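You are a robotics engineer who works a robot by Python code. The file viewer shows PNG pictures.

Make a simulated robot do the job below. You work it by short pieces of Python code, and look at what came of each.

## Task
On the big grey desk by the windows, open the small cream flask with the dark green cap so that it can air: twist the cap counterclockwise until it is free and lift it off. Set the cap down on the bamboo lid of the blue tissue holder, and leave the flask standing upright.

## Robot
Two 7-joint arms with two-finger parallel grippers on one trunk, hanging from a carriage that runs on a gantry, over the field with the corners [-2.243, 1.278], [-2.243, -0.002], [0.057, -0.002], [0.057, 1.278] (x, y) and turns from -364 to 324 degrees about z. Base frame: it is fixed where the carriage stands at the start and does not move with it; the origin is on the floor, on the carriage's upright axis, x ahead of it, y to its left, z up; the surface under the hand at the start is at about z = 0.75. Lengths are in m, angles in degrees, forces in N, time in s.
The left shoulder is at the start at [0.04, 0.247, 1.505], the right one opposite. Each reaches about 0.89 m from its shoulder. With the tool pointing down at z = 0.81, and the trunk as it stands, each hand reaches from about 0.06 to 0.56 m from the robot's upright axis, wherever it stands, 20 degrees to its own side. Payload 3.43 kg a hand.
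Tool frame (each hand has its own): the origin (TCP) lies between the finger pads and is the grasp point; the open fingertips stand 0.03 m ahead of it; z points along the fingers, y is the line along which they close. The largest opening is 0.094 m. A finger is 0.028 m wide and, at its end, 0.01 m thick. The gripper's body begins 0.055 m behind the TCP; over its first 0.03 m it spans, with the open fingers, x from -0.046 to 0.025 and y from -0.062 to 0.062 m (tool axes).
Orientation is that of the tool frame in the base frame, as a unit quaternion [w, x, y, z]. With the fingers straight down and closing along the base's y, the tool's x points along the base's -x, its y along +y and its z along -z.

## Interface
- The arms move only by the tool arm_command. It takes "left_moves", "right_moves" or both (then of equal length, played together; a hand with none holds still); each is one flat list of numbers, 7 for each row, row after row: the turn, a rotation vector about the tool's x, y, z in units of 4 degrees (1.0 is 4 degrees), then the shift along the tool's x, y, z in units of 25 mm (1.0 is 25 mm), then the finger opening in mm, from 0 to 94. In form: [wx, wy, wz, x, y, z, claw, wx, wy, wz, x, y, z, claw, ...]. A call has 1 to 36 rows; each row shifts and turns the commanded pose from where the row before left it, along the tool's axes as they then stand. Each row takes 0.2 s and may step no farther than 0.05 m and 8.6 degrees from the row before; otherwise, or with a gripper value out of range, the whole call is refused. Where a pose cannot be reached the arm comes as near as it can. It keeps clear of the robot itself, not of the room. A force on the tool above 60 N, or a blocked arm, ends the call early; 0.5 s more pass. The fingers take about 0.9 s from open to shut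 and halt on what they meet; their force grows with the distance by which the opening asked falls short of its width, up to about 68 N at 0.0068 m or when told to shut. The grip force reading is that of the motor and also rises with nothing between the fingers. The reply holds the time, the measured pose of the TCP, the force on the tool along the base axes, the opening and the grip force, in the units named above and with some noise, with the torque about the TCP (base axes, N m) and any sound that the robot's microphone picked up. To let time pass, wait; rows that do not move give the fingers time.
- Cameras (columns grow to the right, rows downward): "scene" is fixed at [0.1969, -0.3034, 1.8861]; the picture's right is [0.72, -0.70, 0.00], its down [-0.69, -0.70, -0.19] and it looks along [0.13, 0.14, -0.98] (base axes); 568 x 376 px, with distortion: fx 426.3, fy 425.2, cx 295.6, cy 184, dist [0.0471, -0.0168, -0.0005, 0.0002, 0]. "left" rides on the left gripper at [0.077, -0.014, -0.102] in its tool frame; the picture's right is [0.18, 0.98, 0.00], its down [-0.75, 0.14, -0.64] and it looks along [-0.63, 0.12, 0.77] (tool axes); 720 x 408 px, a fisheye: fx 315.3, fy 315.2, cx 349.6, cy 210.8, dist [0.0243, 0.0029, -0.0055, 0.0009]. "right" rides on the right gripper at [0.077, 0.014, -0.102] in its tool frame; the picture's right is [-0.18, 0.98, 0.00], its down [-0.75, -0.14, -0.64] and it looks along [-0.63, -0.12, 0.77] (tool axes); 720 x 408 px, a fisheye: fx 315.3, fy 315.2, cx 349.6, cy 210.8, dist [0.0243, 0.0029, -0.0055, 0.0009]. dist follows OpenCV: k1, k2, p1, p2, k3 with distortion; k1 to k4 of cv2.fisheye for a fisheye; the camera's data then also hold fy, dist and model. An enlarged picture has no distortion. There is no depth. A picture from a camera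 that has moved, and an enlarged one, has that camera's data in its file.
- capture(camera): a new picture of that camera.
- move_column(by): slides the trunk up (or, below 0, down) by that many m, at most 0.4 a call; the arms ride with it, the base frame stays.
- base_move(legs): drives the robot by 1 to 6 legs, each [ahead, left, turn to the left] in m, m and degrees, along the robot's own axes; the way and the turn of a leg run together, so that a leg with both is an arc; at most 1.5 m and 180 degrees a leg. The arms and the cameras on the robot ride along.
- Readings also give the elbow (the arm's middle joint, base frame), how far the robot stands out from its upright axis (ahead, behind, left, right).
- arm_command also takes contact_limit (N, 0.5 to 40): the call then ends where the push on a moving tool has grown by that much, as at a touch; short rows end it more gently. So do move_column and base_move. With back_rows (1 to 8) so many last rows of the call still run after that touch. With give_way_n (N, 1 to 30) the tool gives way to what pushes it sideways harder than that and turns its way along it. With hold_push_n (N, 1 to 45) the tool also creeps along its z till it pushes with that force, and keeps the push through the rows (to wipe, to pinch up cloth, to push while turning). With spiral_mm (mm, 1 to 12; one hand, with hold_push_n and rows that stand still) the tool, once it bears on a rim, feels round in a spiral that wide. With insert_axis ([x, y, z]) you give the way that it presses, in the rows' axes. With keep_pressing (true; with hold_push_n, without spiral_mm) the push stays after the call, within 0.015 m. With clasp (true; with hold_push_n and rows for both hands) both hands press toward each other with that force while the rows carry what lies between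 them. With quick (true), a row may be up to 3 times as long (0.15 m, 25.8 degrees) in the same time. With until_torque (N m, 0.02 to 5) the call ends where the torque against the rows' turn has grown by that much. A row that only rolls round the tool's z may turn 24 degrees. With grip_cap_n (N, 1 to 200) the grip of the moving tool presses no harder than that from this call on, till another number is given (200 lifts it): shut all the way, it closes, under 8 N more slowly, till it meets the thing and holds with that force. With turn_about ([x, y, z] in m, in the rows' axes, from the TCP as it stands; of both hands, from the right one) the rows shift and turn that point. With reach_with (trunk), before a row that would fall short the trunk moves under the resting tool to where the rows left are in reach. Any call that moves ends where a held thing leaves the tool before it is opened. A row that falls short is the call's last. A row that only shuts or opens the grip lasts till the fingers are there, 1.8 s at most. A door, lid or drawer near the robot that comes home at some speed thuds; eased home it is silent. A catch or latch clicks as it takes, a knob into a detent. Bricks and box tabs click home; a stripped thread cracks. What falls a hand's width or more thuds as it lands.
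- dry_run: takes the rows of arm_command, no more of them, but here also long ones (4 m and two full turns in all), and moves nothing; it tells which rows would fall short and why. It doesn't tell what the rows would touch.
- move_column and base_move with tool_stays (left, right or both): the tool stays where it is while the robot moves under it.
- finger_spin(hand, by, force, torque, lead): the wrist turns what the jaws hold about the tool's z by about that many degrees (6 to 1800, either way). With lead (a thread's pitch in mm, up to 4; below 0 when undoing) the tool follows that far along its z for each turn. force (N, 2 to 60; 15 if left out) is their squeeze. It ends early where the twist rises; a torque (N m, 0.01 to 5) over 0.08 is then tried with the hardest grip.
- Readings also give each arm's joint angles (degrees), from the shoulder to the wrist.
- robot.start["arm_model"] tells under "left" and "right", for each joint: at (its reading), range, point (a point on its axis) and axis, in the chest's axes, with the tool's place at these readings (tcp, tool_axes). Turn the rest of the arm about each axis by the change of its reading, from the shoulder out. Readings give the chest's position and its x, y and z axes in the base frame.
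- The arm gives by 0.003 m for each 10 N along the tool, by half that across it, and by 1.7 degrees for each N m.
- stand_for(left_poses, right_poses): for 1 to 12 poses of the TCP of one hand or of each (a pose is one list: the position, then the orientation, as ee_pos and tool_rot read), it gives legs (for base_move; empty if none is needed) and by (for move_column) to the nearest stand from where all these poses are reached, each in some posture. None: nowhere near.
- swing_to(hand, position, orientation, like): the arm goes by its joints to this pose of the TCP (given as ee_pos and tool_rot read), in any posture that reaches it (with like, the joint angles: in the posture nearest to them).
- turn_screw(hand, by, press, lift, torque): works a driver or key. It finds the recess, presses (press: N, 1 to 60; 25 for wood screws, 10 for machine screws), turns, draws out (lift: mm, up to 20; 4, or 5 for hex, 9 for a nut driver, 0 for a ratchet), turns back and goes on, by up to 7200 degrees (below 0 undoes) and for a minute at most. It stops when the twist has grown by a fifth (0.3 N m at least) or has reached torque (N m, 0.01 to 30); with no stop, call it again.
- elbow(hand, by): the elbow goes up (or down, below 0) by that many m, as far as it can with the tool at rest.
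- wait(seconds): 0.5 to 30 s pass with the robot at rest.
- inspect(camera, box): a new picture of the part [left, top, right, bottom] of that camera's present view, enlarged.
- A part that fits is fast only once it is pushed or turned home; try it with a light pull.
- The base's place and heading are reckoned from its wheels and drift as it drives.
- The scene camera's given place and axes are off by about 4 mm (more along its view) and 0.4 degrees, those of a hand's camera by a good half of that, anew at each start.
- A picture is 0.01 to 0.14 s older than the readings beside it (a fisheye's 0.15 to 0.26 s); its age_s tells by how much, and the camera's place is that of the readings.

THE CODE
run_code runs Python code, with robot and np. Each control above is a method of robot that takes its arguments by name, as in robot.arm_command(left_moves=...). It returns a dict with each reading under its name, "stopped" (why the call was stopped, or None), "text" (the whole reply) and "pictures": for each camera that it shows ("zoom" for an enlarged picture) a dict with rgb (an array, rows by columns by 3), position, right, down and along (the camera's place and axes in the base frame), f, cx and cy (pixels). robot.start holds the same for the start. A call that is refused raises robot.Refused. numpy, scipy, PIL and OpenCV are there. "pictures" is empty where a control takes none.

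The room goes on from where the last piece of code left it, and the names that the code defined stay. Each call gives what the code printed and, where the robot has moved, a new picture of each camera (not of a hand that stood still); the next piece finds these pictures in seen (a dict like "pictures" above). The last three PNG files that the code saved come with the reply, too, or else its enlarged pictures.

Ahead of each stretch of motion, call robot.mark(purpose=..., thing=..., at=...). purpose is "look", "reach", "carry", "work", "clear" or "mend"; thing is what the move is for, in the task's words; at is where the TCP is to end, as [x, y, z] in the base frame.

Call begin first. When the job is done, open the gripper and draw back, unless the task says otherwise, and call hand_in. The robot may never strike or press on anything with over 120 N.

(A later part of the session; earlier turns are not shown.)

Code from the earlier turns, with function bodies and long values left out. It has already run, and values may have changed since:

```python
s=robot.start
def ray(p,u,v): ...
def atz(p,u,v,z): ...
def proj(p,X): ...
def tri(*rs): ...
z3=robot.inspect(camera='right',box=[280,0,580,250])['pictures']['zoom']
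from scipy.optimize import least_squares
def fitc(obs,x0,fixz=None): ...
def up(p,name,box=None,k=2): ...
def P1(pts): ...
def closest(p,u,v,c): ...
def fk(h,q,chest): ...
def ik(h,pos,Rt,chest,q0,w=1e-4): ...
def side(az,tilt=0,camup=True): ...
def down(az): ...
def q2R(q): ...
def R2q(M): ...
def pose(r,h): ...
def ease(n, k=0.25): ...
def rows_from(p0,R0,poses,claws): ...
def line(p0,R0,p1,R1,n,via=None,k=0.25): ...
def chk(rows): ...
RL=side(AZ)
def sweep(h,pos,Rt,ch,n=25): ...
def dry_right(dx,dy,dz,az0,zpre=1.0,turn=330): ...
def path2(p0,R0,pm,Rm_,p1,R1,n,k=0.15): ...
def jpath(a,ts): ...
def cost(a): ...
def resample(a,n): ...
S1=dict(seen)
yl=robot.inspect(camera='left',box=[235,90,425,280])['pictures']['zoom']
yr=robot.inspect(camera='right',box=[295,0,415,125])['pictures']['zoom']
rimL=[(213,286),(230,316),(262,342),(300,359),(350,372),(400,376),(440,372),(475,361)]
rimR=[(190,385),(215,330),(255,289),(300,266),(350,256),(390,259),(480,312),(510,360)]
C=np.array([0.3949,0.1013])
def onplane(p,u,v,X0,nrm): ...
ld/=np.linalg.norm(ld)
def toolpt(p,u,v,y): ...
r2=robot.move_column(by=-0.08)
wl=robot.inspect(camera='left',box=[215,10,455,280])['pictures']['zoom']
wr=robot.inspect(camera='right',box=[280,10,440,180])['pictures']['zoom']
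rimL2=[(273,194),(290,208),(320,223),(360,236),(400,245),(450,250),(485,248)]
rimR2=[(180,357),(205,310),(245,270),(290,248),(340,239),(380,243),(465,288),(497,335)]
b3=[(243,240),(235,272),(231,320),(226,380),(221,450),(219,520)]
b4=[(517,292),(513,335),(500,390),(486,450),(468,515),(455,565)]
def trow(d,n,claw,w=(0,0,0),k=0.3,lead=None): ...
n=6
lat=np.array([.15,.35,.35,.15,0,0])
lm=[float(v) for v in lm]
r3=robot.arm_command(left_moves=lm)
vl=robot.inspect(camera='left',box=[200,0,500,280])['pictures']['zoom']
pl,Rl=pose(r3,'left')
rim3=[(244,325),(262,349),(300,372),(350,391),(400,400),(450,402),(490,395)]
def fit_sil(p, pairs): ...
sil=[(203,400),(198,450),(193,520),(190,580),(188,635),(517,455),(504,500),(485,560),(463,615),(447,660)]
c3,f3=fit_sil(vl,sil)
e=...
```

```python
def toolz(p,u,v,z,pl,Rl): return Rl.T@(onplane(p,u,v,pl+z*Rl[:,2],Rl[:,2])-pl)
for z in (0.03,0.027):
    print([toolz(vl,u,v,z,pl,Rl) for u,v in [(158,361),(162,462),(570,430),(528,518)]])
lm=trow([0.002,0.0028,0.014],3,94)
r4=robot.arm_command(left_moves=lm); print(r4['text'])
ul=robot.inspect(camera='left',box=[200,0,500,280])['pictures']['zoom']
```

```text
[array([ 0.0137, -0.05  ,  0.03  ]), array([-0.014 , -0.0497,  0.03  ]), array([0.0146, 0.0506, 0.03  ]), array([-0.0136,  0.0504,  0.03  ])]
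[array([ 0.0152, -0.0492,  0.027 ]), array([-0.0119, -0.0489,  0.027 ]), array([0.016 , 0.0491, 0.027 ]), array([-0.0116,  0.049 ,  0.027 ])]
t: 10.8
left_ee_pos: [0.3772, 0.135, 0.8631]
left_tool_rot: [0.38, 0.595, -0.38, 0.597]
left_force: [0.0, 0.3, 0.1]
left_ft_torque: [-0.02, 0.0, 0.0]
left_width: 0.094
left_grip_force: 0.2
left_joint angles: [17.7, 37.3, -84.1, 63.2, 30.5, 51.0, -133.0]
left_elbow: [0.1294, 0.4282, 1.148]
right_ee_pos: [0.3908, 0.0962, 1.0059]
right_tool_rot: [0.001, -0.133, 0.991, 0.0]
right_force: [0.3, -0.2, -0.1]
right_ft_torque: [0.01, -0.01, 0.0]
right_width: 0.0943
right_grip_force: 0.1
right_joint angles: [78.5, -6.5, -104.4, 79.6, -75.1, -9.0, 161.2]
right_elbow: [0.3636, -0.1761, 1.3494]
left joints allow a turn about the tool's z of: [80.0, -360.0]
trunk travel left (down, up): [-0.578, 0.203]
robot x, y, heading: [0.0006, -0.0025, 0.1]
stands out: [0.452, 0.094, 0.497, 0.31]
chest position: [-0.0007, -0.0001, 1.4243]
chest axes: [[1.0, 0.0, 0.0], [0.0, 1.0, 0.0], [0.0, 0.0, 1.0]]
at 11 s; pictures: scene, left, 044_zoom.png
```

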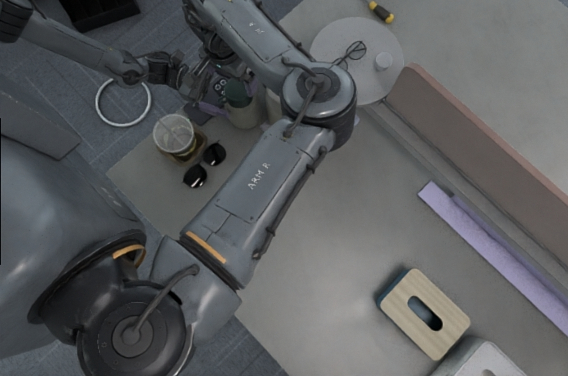

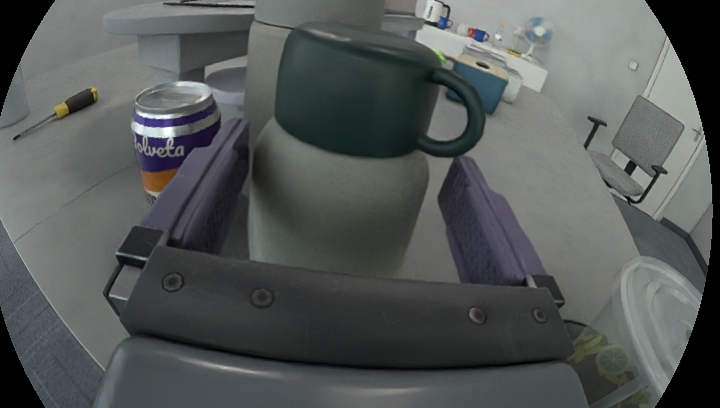

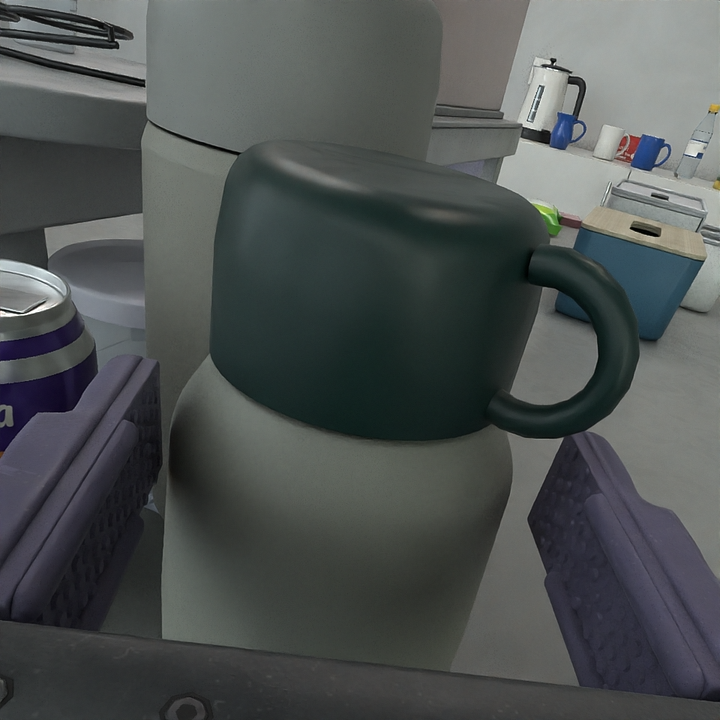

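```python
pl,Rl=pose(r4,'left')
sil=[(170,440),(167,480),(164,530),(162,580),(162,630),(510,495),(496,535),(480,580),(465,622),(452,660)]
c4,f4=fit_sil(ul,sil); print(c4,f4,'tool',Rl.T@(np.r_[c4,pl[2]]-pl))
rim4=[(210,357),(230,385),(270,409),(320,428),(380,439),(440,440),(480,430)]
for z in (0.879,0.88,0.881):
    x,e=fitc([(ul,rim4)],[.39,.1,.035,.88],z); print(z,x,e,Rl.T@(np.r_[x[:2],z]-pl))
for u,v in [(639,345),(585,430),(545,438),(510,431)]:
    X=onplane(ul,u,v,np.r_[c4,.9],np.cross(ld,[0,0,1])); print('loop r,z',round(np.hypot(*(X[:2]-c4)),4),round(X[2]-pl[2],4))
```

```text
[0.3949 0.1037] [ 0.0001 -0.0001  0.0001  0.0001 -0.      0.0008 -0.0003 -0.0003 -0.0003
  0.0001] tool [-0.0001 -0.0029  0.0358]
0.879 [0.3972 0.0988 0.0374] 0.0002166944818038849 [ 0.0158 -0.0029  0.0413]
0.88 [0.3964 0.1011 0.0367] 0.00021308291448229183 [ 0.0168 -0.0031  0.0389]
0.881 [0.3955 0.1033 0.0361] 0.00020947134567664283 [ 0.0178 -0.0033  0.0365]
loop r,z 0.0571 0.045
loop r,z 0.055 0.0267
loop r,z 0.0484 0.0215
loop r,z 0.0408 0.0194
at 11 s; pictures: none, as the robot has not moved
```

```python
lm=[]
for dx,dy,dz in [(0,-0.0018,0.002),(-0.0003,-0.0009,0.004),(0,0,0.005),(0,0,0.005),(0,0,0.005),(0,0,0.003)]:
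    lm+=[0,0,0,dx/.025,dy/.025,dz/.025,94]
r5=robot.arm_command(left_moves=[float(v) for v in lm],contact_limit=3); print(r5['text'])
tl=robot.inspect(camera='left',box=[200,0,520,280])['pictures']['zoom']
tr=robot.capture(camera='right')['pictures']['right']
```

```text
t: 12.4
left_ee_pos: [0.3904, 0.1138, 0.8632]
left_tool_rot: [0.38, 0.595, -0.38, 0.597]
left_force: [-0.6, 0.2, 0.8]
left_ft_torque: [0.0, 0.0, 0.0]
left_width: 0.094
left_grip_force: 0.1
left_joint angles: [19.3, 34.9, -84.5, 62.2, 29.3, 49.4, -133.3]
left_elbow: [0.139, 0.416, 1.1442]
right_ee_pos: [0.3908, 0.0962, 1.0059]
right_tool_rot: [0.001, -0.133, 0.991, 0.0]
right_force: [-0.4, 0.2, -0.5]
right_ft_torque: [-0.03, 0.06, -0.04]
right_width: 0.0943
right_grip_force: 0.0
right_joint angles: [78.5, -6.5, -104.4, 79.6, -75.1, -9.0, 161.2]
right_elbow: [0.3636, -0.1761, 1.3494]
left joints allow a turn about the tool's z of: [80.0, -360.0]
trunk travel left (down, up): [-0.578, 0.203]
robot x, y, heading: [0.0006, -0.0025, 0.1]
stands out: [0.455, 0.094, 0.485, 0.31]
chest position: [-0.0007, -0.0001, 1.4243]
chest axes: [[1.0, 0.0, 0.0001], [0.0, 1.0, 0.0], [-0.0001, 0.0, 1.0]]
at 12 s; pictures: scene, left, 047_zoom.png
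```

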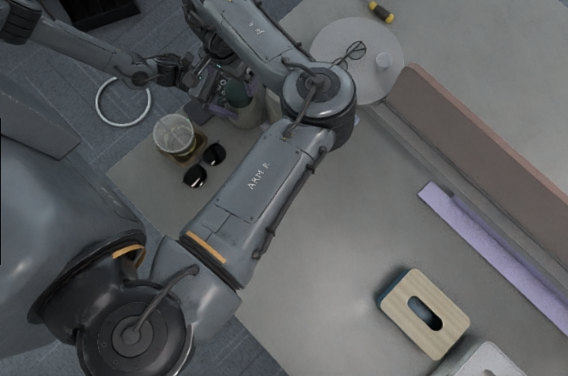

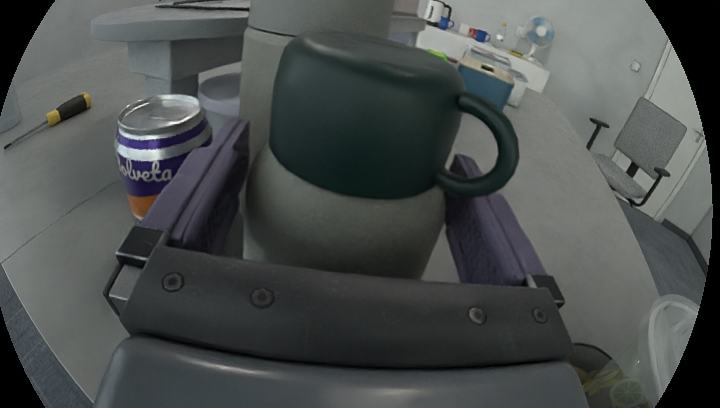

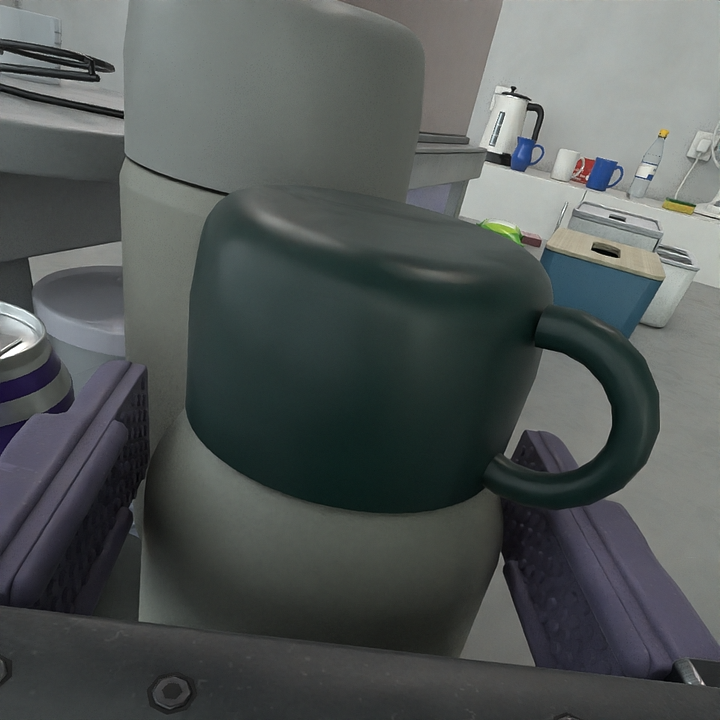

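```python
pl,Rl=pose(r5,'left')
rim5=[(187,412),(205,444),(250,478),(300,499),(360,511),(420,513),(470,499)]
for z in (0.879,0.88,0.881):
    x,e=fitc([(tl,rim5)],[.39,.1,.035,.88],z); print(z,x,e,Rl.T@(np.r_[x[:2],z]-pl))
c5=x[:2]
for u,v in [(659,400),(600,500),(550,510),(505,498)]:
    X=onplane(tl,u,v,np.r_[c5,.9],np.cross(ld,[0,0,1])); print('loop r,z',round(np.hypot(*(X[:2]-c5)),4),round(X[2]-pl[2],4))
robot.mark(purpose='work',thing='hold the cream flask',at=[float(v) for v in pl])
r6=robot.arm_command(left_moves=[0,0,0,0,0,0,70.],grip_cap_n=55); print(r6['text'])
sr=robot.inspect(camera='right',box=[270,0,470,180])['pictures']['zoom']
```

```text
0.879 [0.3955 0.0989 0.0371] 0.00021343779516842798 [0.0158 0.0016 0.0157]
0.88 [0.3949 0.1008 0.0365] 0.00020991547729786592 [0.0168 0.0014 0.0138]
0.881 [0.3943 0.1026 0.0359] 0.0002063933461075168 [0.0178 0.0011 0.0118]
loop r,z 0.0555 0.0471
loop r,z 0.0559 0.0274
loop r,z 0.0492 0.0209
loop r,z 0.0405 0.0185
t: 13.5
left_ee_pos: [0.3904, 0.1141, 0.8634]
left_tool_rot: [0.38, 0.596, -0.379, 0.597]
left_force: [1.1, -0.1, -0.4]
left_mean force: [-0.35, 0.1, 0.12]
left_ft_torque: [-0.1, -0.05, 0.05]
left_width: 0.0865
left_grip_force: 54.9
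left_joint angles: [19.2, 34.9, -84.4, 62.2, 29.4, 49.5, -133.3]
left_elbow: [0.139, 0.416, 1.1442]
right_ee_pos: [0.3908, 0.0963, 1.0059]
right_tool_rot: [0.001, -0.133, 0.991, 0.0]
right_force: [-0.1, -0.3, 0.0]
right_mean force: [0.12, 0.01, -0.03]
right_ft_torque: [0.0, -0.01, 0.0]
right_width: 0.0943
right_grip_force: 0.1
right_joint angles: [78.5, -6.5, -104.4, 79.6, -75.1, -9.0, 161.2]
right_elbow: [0.3636, -0.1761, 1.3494]
left joints allow a turn about the tool's z of: [80.0, -360.0]
trunk travel left (down, up): [-0.578, 0.203]
robot x, y, heading: [0.0006, -0.0025, 0.1]
stands out: [0.452, 0.094, 0.486, 0.31]
chest position: [-0.0007, -0.0001, 1.4243]
chest axes: [[1.0, 0.0, 0.0], [0.0, 1.0, 0.0], [0.0, 0.0, 1.0]]
at 14 s; pictures: scene, left, 051_zoom.png
```

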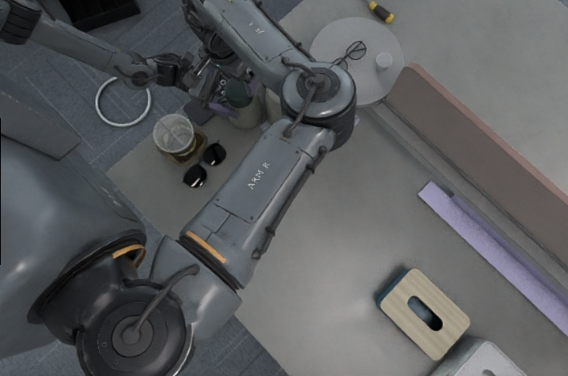

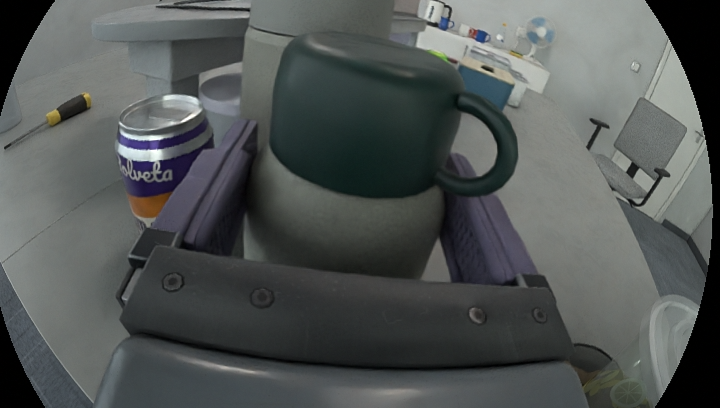

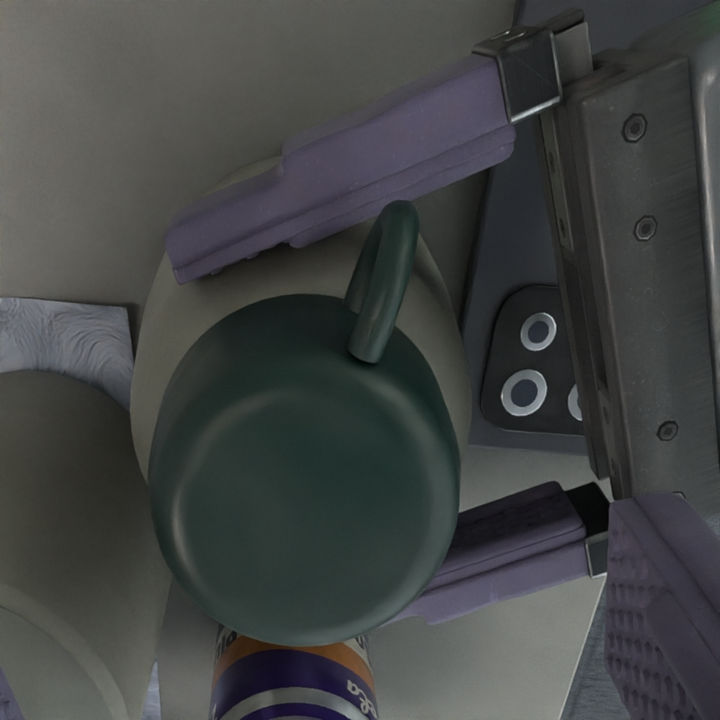

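```python
pr,Rr=pose(r6,'right')
rimR3=[(165,392),(190,352),(230,316),(275,298),(310,294),(340,298),(400,335),(428,372)]
topR3=[(160,545),(185,590),(225,624),(270,641),(310,645),(360,636),(405,610),(440,565),(457,520)]
for z in (.879,.881): print('rim',z,fitc([(sr,rimR3)],[.39,.1,.035,.88],z))
for z in (.914,.918): print('top',z,fitc([(sr,topR3)],[.39,.1,.035,.88],z))
for nm,(u,v) in dict(a=(331,418),b=(329,515)).items():
    p0,R0=pose(s,'right'); print(toolz(z3,u,v,0.03,p0,R0))
print([toolz(seen['right'] if 'right' in seen else tr,u,v,0.03,pr,Rr) for u,v in [(251,155),(269,197),(455,121),(455,166)]])
# big flask
B=np.array([0.469,0.010])
print('big top far edge',[closest(S1['left'],u,v,B) for u,v in [(295,38),(310,38),(325,41)]], 'sides',[closest(S1['left'],u,v,B) for u,v in [(268,70),(356,70),(265,100),(354,100)]])
for z in (.945,.955,.965): print(z,atz(S1['left'],310,38,z),atz(S1['left'],312,58,z))
```

```text
rim 0.879 (array([0.396 , 0.1008, 0.0348]), np.float64(0.0003484191129650843))
rim 0.881 (array([0.3953, 0.1007, 0.0345]), np.float64(0.0003453735242863881))
top 0.914 (array([0.3966, 0.1015, 0.033 ]), np.float64(0.00025778445184591187))
top 0.918 (array([0.3949, 0.1012, 0.0323]), np.float64(0.00025246382219796387))
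[0.0141 0.0501 0.03  ]
[-0.0152  0.0506  0.03  ]
[array([ 0.0125, -0.0479,  0.03  ]), array([-0.0142, -0.0476,  0.03  ]), array([0.0124, 0.0513, 0.03  ]), array([-0.0127,  0.0512,  0.03  ])]
big top far edge [(np.float64(0.9567), np.float64(0.0257)), (np.float64(0.9584), np.float64(0.0101)), (np.float64(0.9573), np.float64(0.006))] sides [(np.float64(0.9195), np.float64(0.0507)), (np.float64(0.9317), np.float64(0.0441)), (np.float64(0.8842), np.float64(0.0516)), (np.float64(0.8971), np.float64(0.0486))]
0.945 [ 0.5183 -0.0546  0.945 ] [0.4553 0.0446 0.945 ]
0.955 [ 0.488  -0.0025  0.955 ] [0.4339 0.0827 0.955 ]
0.965 [0.4577 0.0496 0.965 ] [0.4125 0.1207 0.965 ]
at 14 s; pictures: none, as the robot has not moved
```

```python
CC=np.array([0.3958,0.1012]); PG=np.r_[CC,0.916]
n=8
Rp=line(pr,Rr,PG,down(195),n,via=[CC[0],CC[1],0.985],k=0.3)
rm=rows_from(pr,Rr,Rp,[90,87,85,85,85,85,85,85])
print(robot.dry_run(right_moves=rm)['text'])
robot.mark(purpose='reach',thing='dark green cap',at=[float(v) for v in PG])
r7=robot.arm_command(right_moves=rm); print(r7['text'])
qr=robot.inspect(camera='right',box=[220,60,520,330])['pictures']['zoom']
ql=robot.inspect(camera='left',box=[200,0,520,280])['pictures']['zoom']
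```

```text
every row is in reach
t: 15.5
left_ee_pos: [0.39, 0.1131, 0.8646]
left_tool_rot: [0.38, 0.595, -0.379, 0.598]
left_force: [0.7, 1.0, 0.4]
left_ft_torque: [0.11, 0.13, -0.02]
left_width: 0.0865
left_grip_force: 54.6
left_joint angles: [19.2, 34.9, -84.4, 62.1, 29.4, 49.5, -133.3]
left_elbow: [0.139, 0.416, 1.1442]
right_ee_pos: [0.3952, 0.1002, 0.916]
right_tool_rot: [0.001, -0.128, 0.992, -0.001]
right_force: [0.4, 0.0, 0.1]
right_ft_torque: [-0.03, -0.01, -0.01]
right_width: 0.0847
right_grip_force: 0.1
right_joint angles: [69.5, -10.8, -110.7, 64.9, -66.6, -11.5, 152.3]
right_elbow: [0.3419, -0.154, 1.2969]
right joints allow a turn about the tool's z of: [40.0, -350.0]
trunk travel left (down, up): [-0.578, 0.203]
robot x, y, heading: [0.0006, -0.0025, 0.1]
stands out: [0.465, 0.094, 0.485, 0.313]
chest position: [-0.0007, -0.0001, 1.4243]
chest axes: [[1.0, 0.0, 0.0001], [0.0, 1.0, 0.0001], [-0.0001, -0.0001, 1.0]]
at 16 s; pictures: scene, right, 055_zoom.png, 056_zoom.png
```

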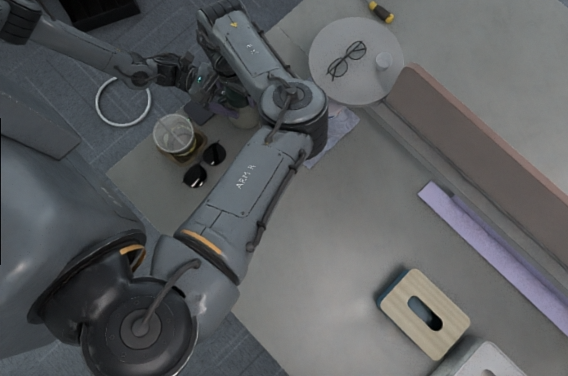

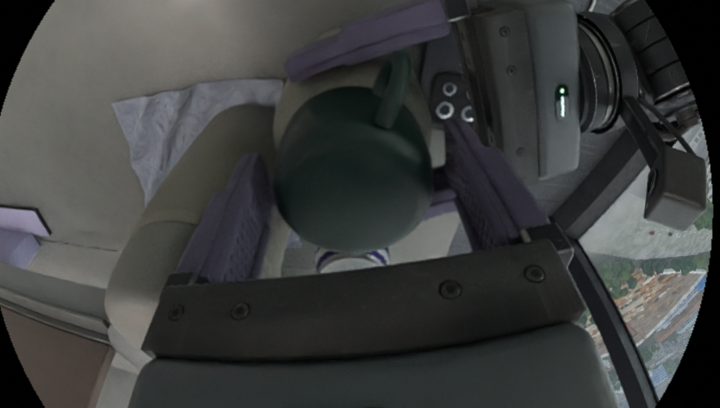

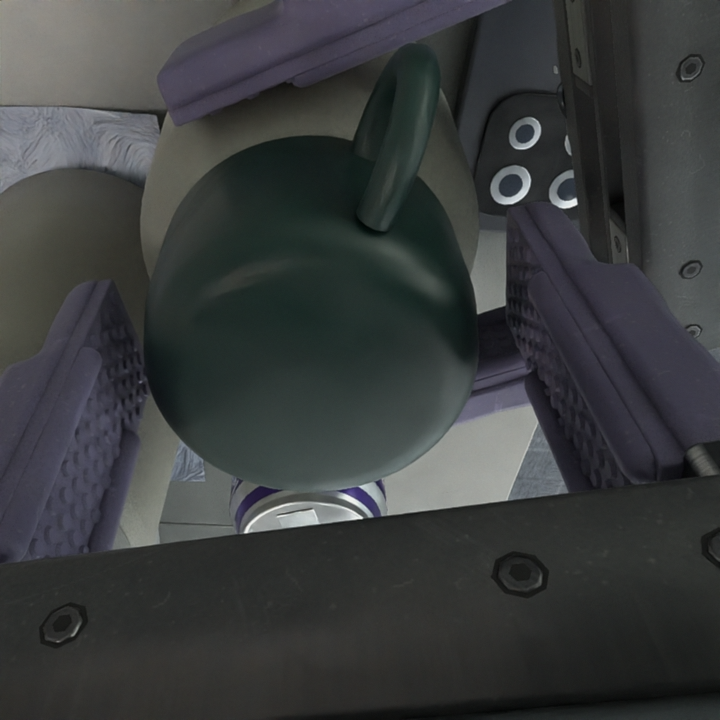

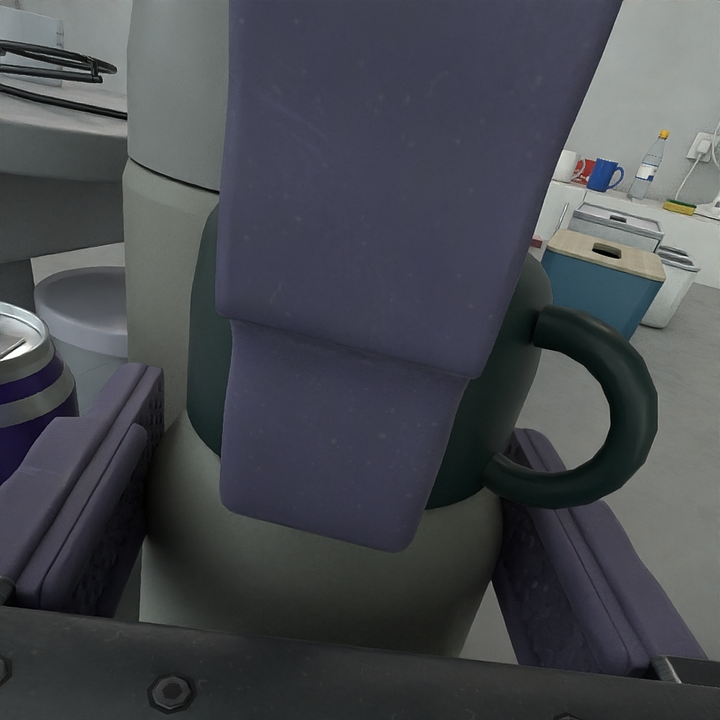

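```python
pr,Rr=pose(r7,'right'); pl,Rl=pose(r7,'left')
rimR4=[(165,236),(185,197),(220,163),(260,143),(305,135),(345,139),(420,180),(445,213)]
topR4=[(152,395),(175,433),(215,466),(265,485),(310,490),(360,485),(410,463),(450,425),(472,380)]
for z in (.877,.879,.881):
    x,e=fitc([(qr,rimR4)],[.39,.1,.035,.88],z); print('rim',z,x,round(e,4),Rr.T@(np.r_[x[:2],z]-pr))
for z in (.912,.915,.918):
    x,e=fitc([(qr,topR4)],[.39,.1,.035,.88],z); print('top',z,x,round(e,4),Rr.T@(np.r_[x[:2],z]-pr))
print([toolz(qr,u,v,0.03,pr,Rr) for u,v in [(112,281),(507,208),(507,318)]])
# right fingertip as seen by left camera
for y in (0.053,0.056):
    T=[onplane(ql,u,v,pr+y*Rr[:,1],Rr[:,1]) for u,v in [(220,510),(410,555)]]
    print(y,T,np.linalg.norm(T[0]-T[1]),[Rr.T@(t-pr) for t in T])
rim6=[(187,412),(205,444),(430,510),(470,499)]
print(fitc([(ql,rim6)],[.39,.1,.035,.88],.882))
```

```text
rim 0.877 [0.3968 0.1017 0.0363] 0.0001 [-0.0019  0.0012  0.039 ]
rim 0.879 [0.3957 0.1016 0.0358] 0.0001 [-0.0008  0.0013  0.037 ]
rim 0.881 [0.3946 0.1015 0.0353] 0.0001 [0.0003 0.0015 0.035 ]
top 0.912 [0.3989 0.1019 0.0336] 0.0004 [-0.004   0.0007  0.004 ]
top 0.915 [0.3966 0.1017 0.0326] 0.0004 [-0.0017  0.0011  0.001 ]
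top 0.918 [0.3942 0.1015 0.0317] 0.0004 [ 0.0006  0.0015 -0.002 ]
[array([ 0.0131, -0.0423,  0.03  ]), array([0.0141, 0.0468, 0.03  ]), array([-0.0139,  0.0472,  0.03  ])]
0.053 [array([0.395 , 0.1549, 0.8859]), array([0.3659, 0.1472, 0.8868])] 0.030062139302547673 [array([-0.0136,  0.053 ,  0.03  ]), array([0.0164, 0.053 , 0.029 ])]
0.056 [array([0.3934, 0.1576, 0.8884]), array([0.3656, 0.1503, 0.8892])] 0.02867601086739395 [array([-0.0127,  0.056 ,  0.0275]), array([0.0159, 0.056 , 0.0266])]
(array([0.3946, 0.1036, 0.0358]), np.float64(0.00011132435686254244))
at 16 s; pictures: none, as the robot has not moved
```

```python
def show(r):
    print('t',r['t'],'stopped',r['stopped'])
    for h in ('left','right'):
        print(h,*[f"{k}={r.get(h+'_'+k)}" for k in ('ee_pos','force','mean force','ft_torque','width','grip_force')])
    M=q2R(r['right_tool_rot']); print('az',round(np.degrees(np.arctan2(M[1,0],M[0,0])),1),r['right_joint angles'])
    print([l for l in r['text'].split('\n') if any(w in l for w in ('sound','allow','short','heard','stop'))])
robot.mark(purpose='work',thing='twist the dark green cap counterclockwise',at=[float(v) for v in PG])
r8=robot.arm_command(right_moves=[0,0,0,-0.001/.025,-0.0004/.025,0,78., 0,0,0,0,0,0,55.],grip_cap_n=55); show(r8)
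def twist(angs,pitch,claw=55.):
    out=[]
    for a_ in angs: out+=[0,0,-a_/4,0,0,-pitch*a_/360/25,claw]
    return [float(v) for v in out]
if r8['right_grip_force']>40 and 0.06<r8['right_width']<0.076:
    r9=robot.arm_command(right_moves=twist([2,4,6,8,8.5,8.5,8.5,8.5,8.5,8.5,8.5,6.5,4],3.0),until_torque=3.0); show(r9); print(r9['text'])
```

```text
t 17.0 stopped None
left ee_pos=[0.3898, 0.1134, 0.8646] force=[0.0, 2.4, 1.2] mean force=None ft_torque=[0.0, 0.01, 0.04] width=0.0865 grip_force=54.2
right ee_pos=[0.3964, 0.1002, 0.9162] force=[1.1, -3.6, 0.6] mean force=None ft_torque=[-0.07, -0.1, 0.01] width=0.0661 grip_force=52.8
az -165.3 [69.5, -10.7, -110.6, 64.6, -66.7, -11.3, 152.0]
["right joints allow a turn about the tool's z of: [40.0, -350.0]"]
t 20.6 stopped None
left ee_pos=[0.3886, 0.1154, 0.8634] force=[-1.1, 3.3, 0.6] mean force=None ft_torque=[0.33, 0.12, 0.08] width=0.0865 grip_force=54.6
right ee_pos=[0.3963, 0.0986, 0.9169] force=[1.3, -2.1, 0.1] mean force=None ft_torque=[-0.41, -0.18, -0.08] width=0.0661 grip_force=53.5
az -75.5 [73.7, -12.2, -117.2, 66.7, -62.3, -6.0, 66.9]
["right joints allow a turn about the tool's z of: [130.0, -260.0]"]
t: 20.6
left_ee_pos: [0.3886, 0.1154, 0.8634]
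left_tool_rot: [0.38, 0.595, -0.378, 0.599]
left_force: [-1.1, 3.3, 0.6]
left_ft_torque: [0.33, 0.12, 0.08]
left_width: 0.0865
left_grip_force: 54.6
left_joint angles: [19.1, 35.0, -84.3, 62.2, 29.5, 49.6, -133.2]
left_elbow: [0.1386, 0.4175, 1.1457]
right_ee_pos: [0.3963, 0.0986, 0.9169]
right_tool_rot: [-0.001, 0.791, -0.612, 0.001]
right_force: [1.3, -2.1, 0.1]
right_ft_torque: [-0.41, -0.18, -0.08]
right_width: 0.0661
right_grip_force: 53.5
right_joint angles: [73.7, -12.2, -117.2, 66.7, -62.3, -6.0, 66.9]
right_elbow: [0.3464, -0.1468, 1.3214]
right joints allow a turn about the tool's z of: [130.0, -260.0]
trunk travel left (down, up): [-0.578, 0.203]
robot x, y, heading: [0.0006, -0.0025, 0.1]
stands out: [0.454, 0.094, 0.486, 0.314]
chest position: [-0.0007, -0.0, 1.4244]
chest axes: [[1.0, 0.0, -0.0001], [0.0, 1.0, 0.0001], [0.0001, -0.0001, 1.0]]
at 21 s; pictures: scene, right, left
```

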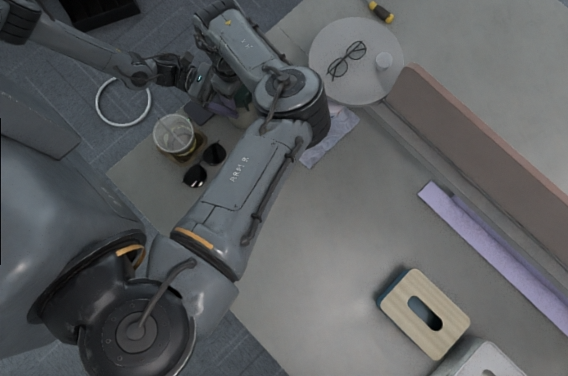

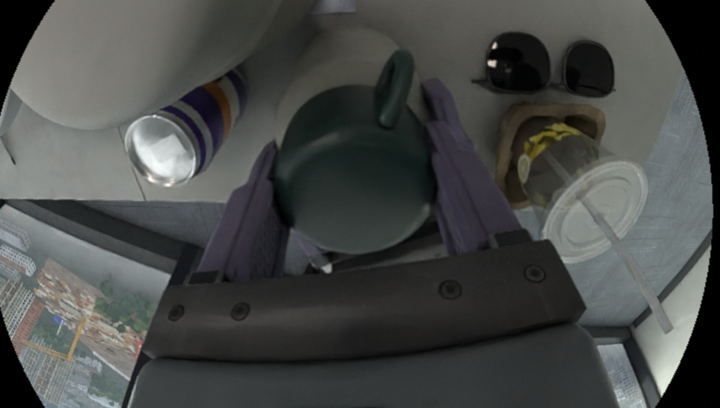

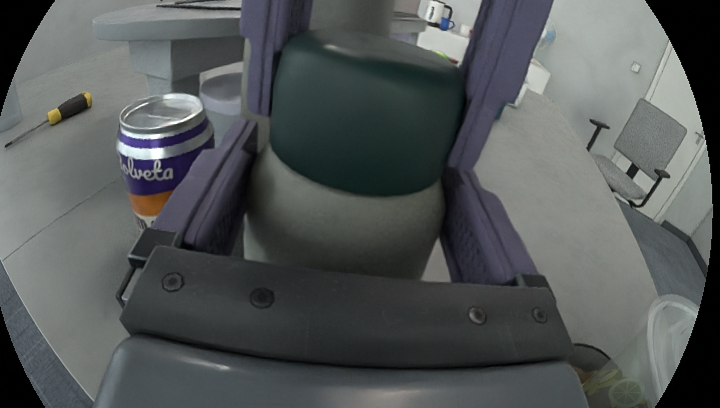

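```python
angs=list(np.diff(np.r_[0,ease(23,0.15)])*245)
rm=twist(angs,3.0); print(max(angs), robot.dry_run(right_moves=rm)['text'])
try:
    r10=robot.arm_command(right_moves=rm,until_torque=1.0)
except robot.Refused as ex:
    print('refused',ex)
    angs=list(np.diff(np.r_[0,ease(33,0.12)])*245); print(max(angs))
    r10=robot.arm_command(right_moves=twist(angs,3.0),until_torque=1.0)
show(r10); print(r10['text'])
gl=robot.inspect(camera='left',box=[200,0,520,280])['pictures']['zoom']
```

```text
11.946152215391162 every row is in reach
t 25.5 stopped None
left ee_pos=[0.389, 0.1151, 0.8634] force=[-2.3, 2.0, 2.8] mean force=None ft_torque=[0.33, 0.23, 0.15] width=0.0865 grip_force=54.7
right ee_pos=[0.396, 0.1002, 0.9205] force=[-0.2, -1.9, 1.7] mean force=None ft_torque=[-0.28, -0.13, -0.06] width=0.0661 grip_force=53.1
az 169.8 [81.7, -17.2, -129.8, 69.6, -52.5, 4.7, -168.6]
["right joints allow a turn about the tool's z of: [360.0, -10.0]"]
t: 25.5
left_ee_pos: [0.389, 0.1151, 0.8634]
left_tool_rot: [0.38, 0.596, -0.378, 0.598]
left_force: [-2.3, 2.0, 2.8]
left_ft_torque: [0.33, 0.23, 0.15]
left_width: 0.0865
left_grip_force: 54.7
left_joint angles: [19.0, 35.0, -84.3, 62.2, 29.6, 49.5, -133.2]
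left_elbow: [0.1386, 0.4175, 1.1457]
right_ee_pos: [0.396, 0.1002, 0.9205]
right_tool_rot: [-0.001, 0.089, 0.996, -0.003]
right_force: [-0.2, -1.9, 1.7]
right_ft_torque: [-0.28, -0.13, -0.06]
right_width: 0.0661
right_grip_force: 53.1
right_joint angles: [81.7, -17.2, -129.8, 69.6, -52.5, 4.7, -168.6]
right_elbow: [0.3514, -0.1226, 1.3596]
right joints allow a turn about the tool's z of: [360.0, -10.0]
trunk travel left (down, up): [-0.578, 0.203]
robot x, y, heading: [0.0006, -0.0025, 0.1]
stands out: [0.451, 0.094, 0.486, 0.318]
chest position: [-0.0007, -0.0001, 1.4242]
chest axes: [[1.0, 0.0, 0.0], [0.0, 1.0, 0.0], [0.0, 0.0, 1.0]]
at 26 s; pictures: scene, right, left, 063_zoom.png
```

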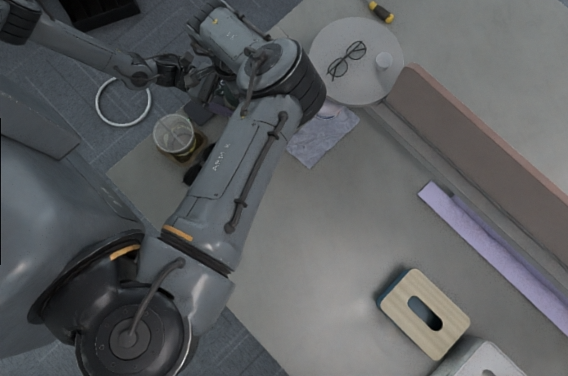

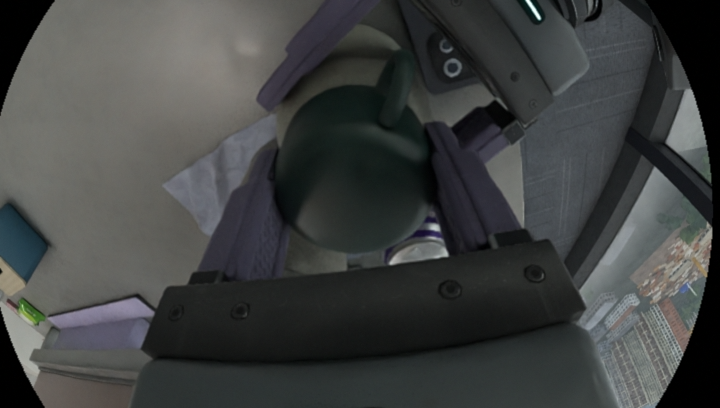

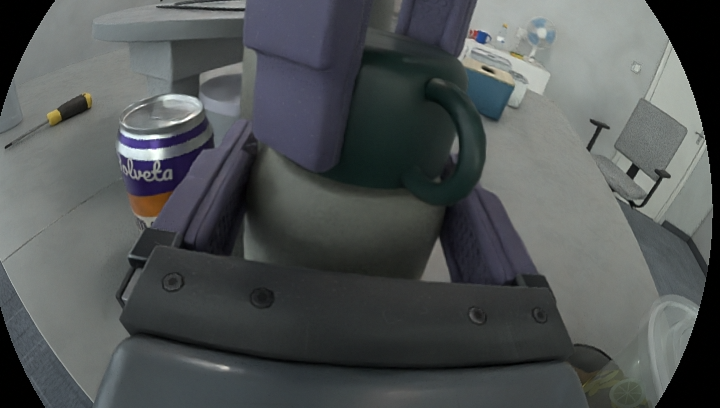

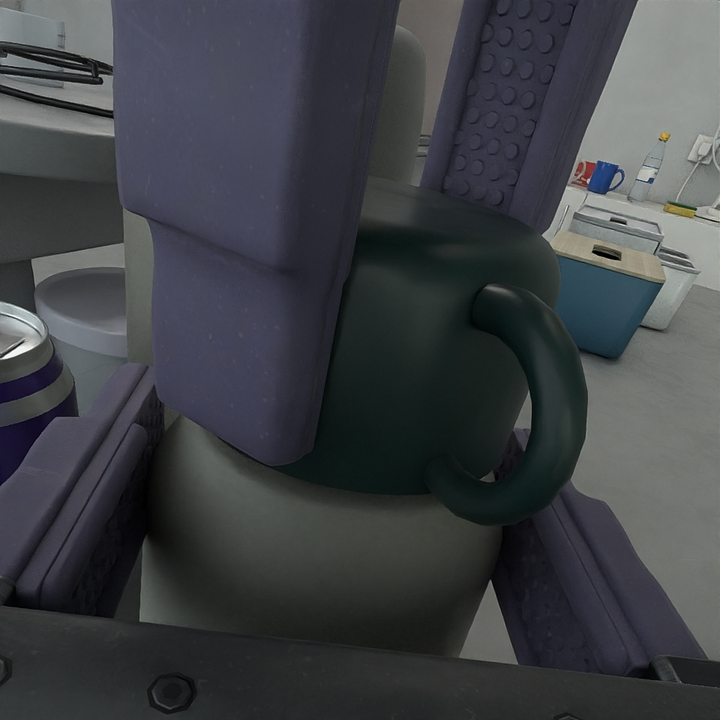

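```python
robot.mark(purpose='work',thing='lift the dark green cap off',at=[0.396,0.1002,0.935])
r11=robot.arm_command(right_moves=[v for d in (1.5,2,2,2,2.5,2.5,2.5) for v in (0,0,0,0,0,-d/25,55.)],contact_limit=6); show(r11); print(r11['text'])
gl=robot.inspect(camera='left',box=[200,0,520,280])['pictures']['zoom']
```

```text
t 26.8 stopped stopped in row 4 (right hand): the force on the tool changed by as much as was asked; the commanded pose now lies on the row's line, as far along as the tool got
left ee_pos=[0.389, 0.1153, 0.8636] force=[0.3, 1.9, 0.9] mean force=None ft_torque=[0.21, 0.14, -0.05] width=0.0864 grip_force=54.1
right ee_pos=[0.3959, 0.1006, 0.9206] force=[-1.0, -1.7, -1.8] mean force=None ft_torque=[-0.11, -0.03, 0.04] width=0.0661 grip_force=52.9
az 169.8 [81.7, -17.4, -129.9, 69.5, -52.6, 4.8, -168.6]
["right joints allow a turn about the tool's z of: [360.0, -10.0]", "stopped in row 4 (right hand): the force on the tool changed by as much as was asked; the commanded pose now lies on the row's line, as far along as the tool got"]
t: 26.8
left_ee_pos: [0.389, 0.1153, 0.8636]
left_tool_rot: [0.381, 0.595, -0.379, 0.598]
left_force: [0.3, 1.9, 0.9]
left_ft_torque: [0.21, 0.14, -0.05]
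left_width: 0.0864
left_grip_force: 54.1
left_joint angles: [19.1, 35.1, -84.4, 62.3, 29.5, 49.6, -133.2]
left_elbow: [0.1427, 0.416, 1.1463]
right_ee_pos: [0.3959, 0.1006, 0.9206]
right_tool_rot: [0.0, 0.089, 0.996, -0.004]
right_force: [-1.0, -1.7, -1.8]
right_ft_torque: [-0.11, -0.03, 0.04]
right_width: 0.0661
right_grip_force: 52.9
right_joint angles: [81.7, -17.4, -129.9, 69.5, -52.6, 4.8, -168.6]
right_elbow: [0.3469, -0.1224, 1.3594]
right joints allow a turn about the tool's z of: [360.0, -10.0]
trunk travel left (down, up): [-0.577, 0.204]
robot x, y, heading: [0.0006, -0.0025, 0.1]
stands out: [0.451, 0.094, 0.486, 0.318]
chest position: [-0.0008, -0.0002, 1.4242]
chest axes: [[1.0, 0.0, -0.0001], [0.0, 1.0, -0.0001], [0.0001, 0.0001, 1.0]]
stopped in row 4 (right hand): the force on the tool changed by as much as was asked; the commanded pose now lies on the row's line, as far along as the tool got
at 27 s; pictures: scene, 066_zoom.png
```

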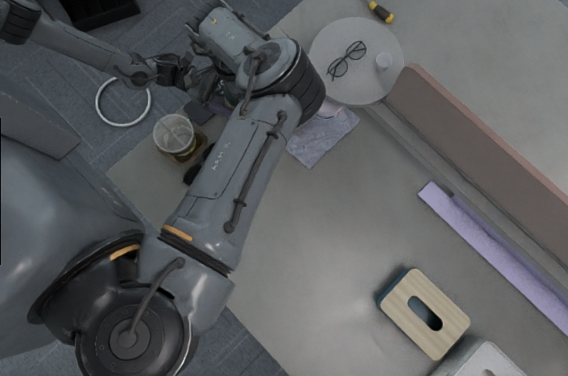

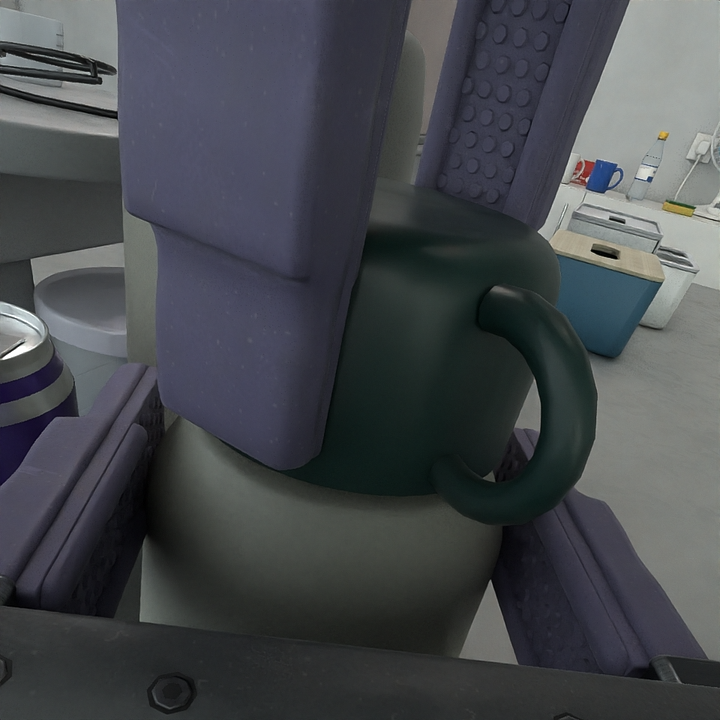

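```python
seq=[(0,0),(3,10),(10,16),(18,14)]+[(23,0)]*13+[(13,-2),(7,-11),(3,-14),(0,-10),(0,-4)]
rm=[float(v) for a_,u in seq for v in (0,0,a_/4,0,0,-u/25,80)]
print(sum(a for a,_ in seq),sum(u for _,u in seq))
d=robot.dry_run(right_moves=rm)['text']; print(d)
if 'fall short' not in d:
    robot.mark(purpose='reach',thing='dark green cap, new grip for a second stroke',at=[0.396,0.1006,0.9195])
    r12=robot.arm_command(right_moves=rm); show(r12)
    qr=robot.inspect(camera='right',box=[220,60,520,330])['pictures']['zoom']
    ql=robot.inspect(camera='left',box=[200,0,520,280])['pictures']['zoom']
```

```text
353 -1
every row is in reach
Traceback (most recent call last):
  File "code31", line 8, in <module>
    r12=robot.arm_command(right_moves=rm); show(r12)
Refused: row 3 steps farther than a row can; nothing moved
at 27 s; pictures: scene
```

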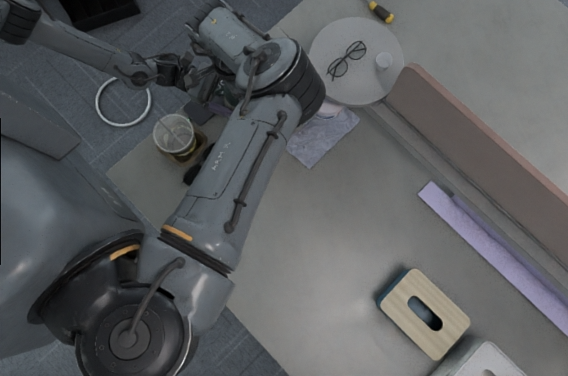

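```python
seq=[(0,0),(2,10),(6,16),(8.5,14),(16,0)]+[(22,0)]*13+[(15.5,0),(8.5,-4),(6.5,-11),(3,-13),(1,-9),(0,-4)]
rm=[float(v) for a_,u in seq for v in (0,0,a_/4,0,0,-u/25,80)]
print(sum(a for a,_ in seq),sum(u for _,u in seq))
d=robot.dry_run(right_moves=rm)['text']; print(d)
if 'fall short' not in d:
    robot.mark(purpose='reach',thing='dark green cap, new grip for a second stroke',at=[0.396,0.1006,0.9195])
    r12=robot.arm_command(right_moves=rm); show(r12)
    qr=robot.inspect(camera='right',box=[220,60,520,330])['pictures']['zoom']
    ql=robot.inspect(camera='left',box=[200,0,520,280])['pictures']['zoom']
```

```text
353.0 -1
every row is in reach
t 32.2 stopped None
left ee_pos=[0.3891, 0.1152, 0.8635] force=[-0.2, 0.8, 0.5] mean force=None ft_torque=[0.19, 0.03, -0.01] width=0.0864 grip_force=54.1
right ee_pos=[0.3971, 0.1011, 0.9194] force=[0.1, 0.2, -0.6] mean force=None ft_torque=[-0.02, 0.0, 0.02] width=0.08 grip_force=0.1
az 176.9 [63.9, -9.0, -100.4, 62.3, -72.4, -19.5, 163.7]
["right joints allow a turn about the tool's z of: [20.0, -360.0]"]
at 32 s; pictures: scene, right, left, 073_zoom.png, 074_zoom.png
```

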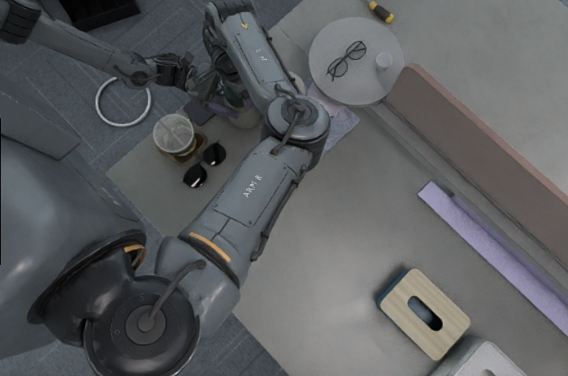

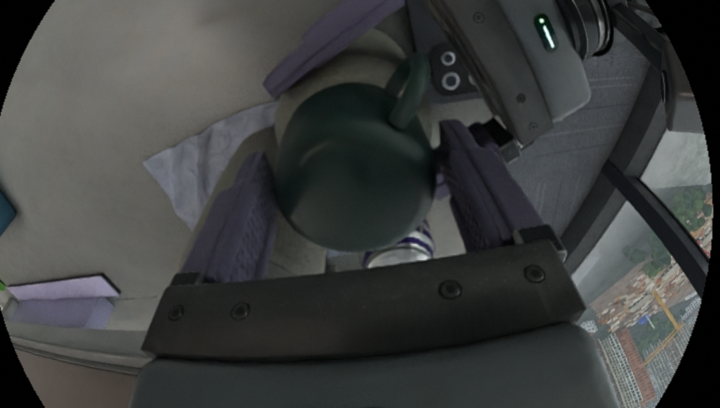

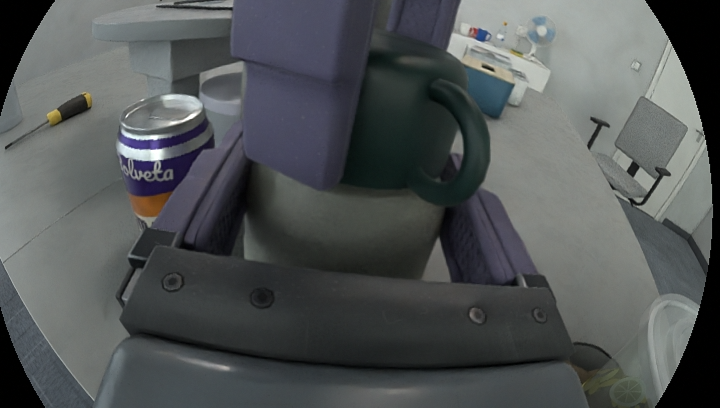

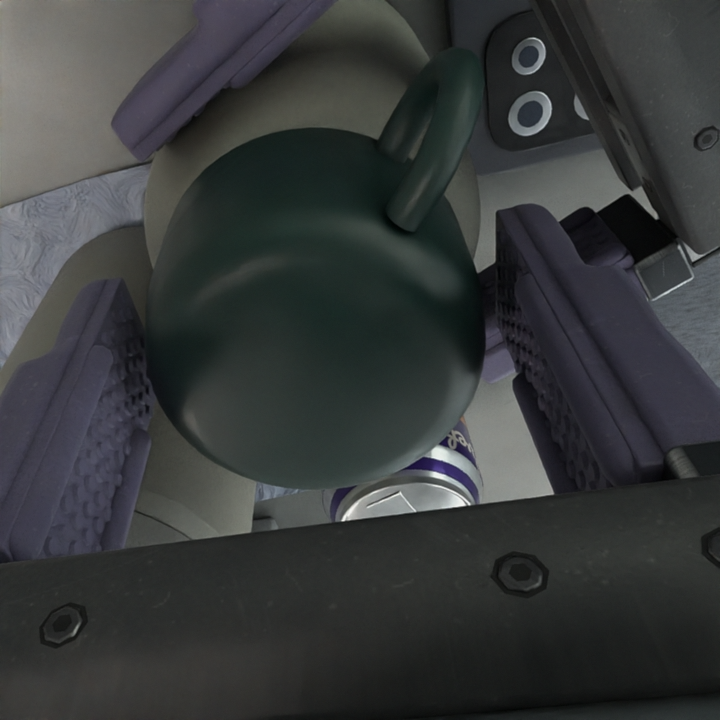

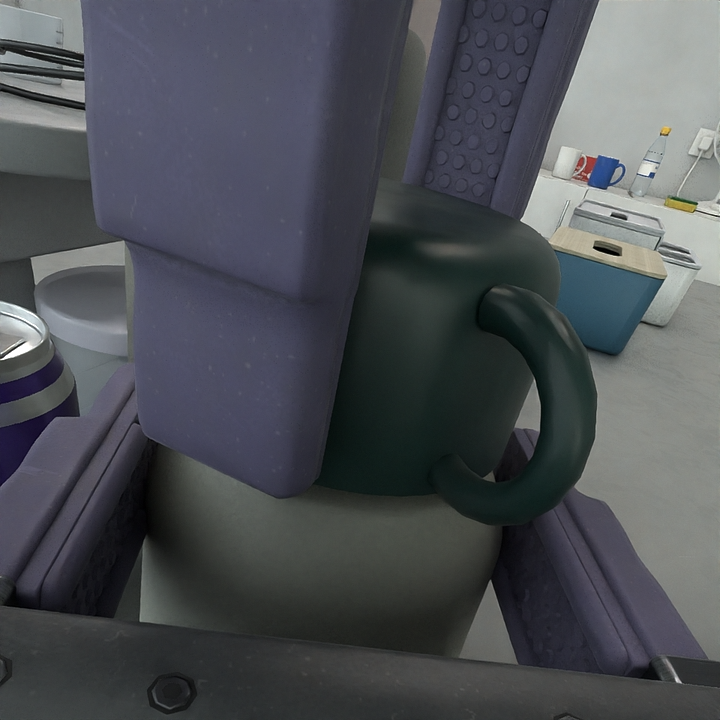

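```python
robot.mark(purpose='work',thing='twist the dark green cap counterclockwise',at=[0.397,0.101,0.922])
def twist2(total,n,extra_mm,pitch=3.0):
    e=np.diff(np.r_[0,ease(n,0.2)]); out=[]
    for x in e: out+=[0,0,-total*x/4,0,0,-(pitch*total/360+extra_mm)*x/25,55]
    return [float(v) for v in out]
rm=[0,0,0,0,0,0,55.]+twist2(120,11,1.6)
r13=robot.arm_command(right_moves=rm,grip_cap_n=55,until_torque=1.0); show(r13)
gl=robot.inspect(camera='left',box=[200,0,520,280])['pictures']['zoom']
```

```text
t 35.9 stopped None
left ee_pos=[0.3886, 0.1152, 0.8634] force=[-0.3, -0.2, 0.2] mean force=None ft_torque=[0.02, -0.01, 0.03] width=0.0864 grip_force=54.3
right ee_pos=[0.3959, 0.1002, 0.9232] force=[0.2, 0.1, -1.4] mean force=None ft_torque=[-0.02, -0.09, 0.01] width=0.0674 grip_force=50.9
az -63.4 [75.5, -12.9, -118.9, 67.6, -61.4, -3.7, 56.6]
["right joints allow a turn about the tool's z of: [140.0, -240.0]"]
at 36 s; pictures: scene, right, left, 077_zoom.png
```

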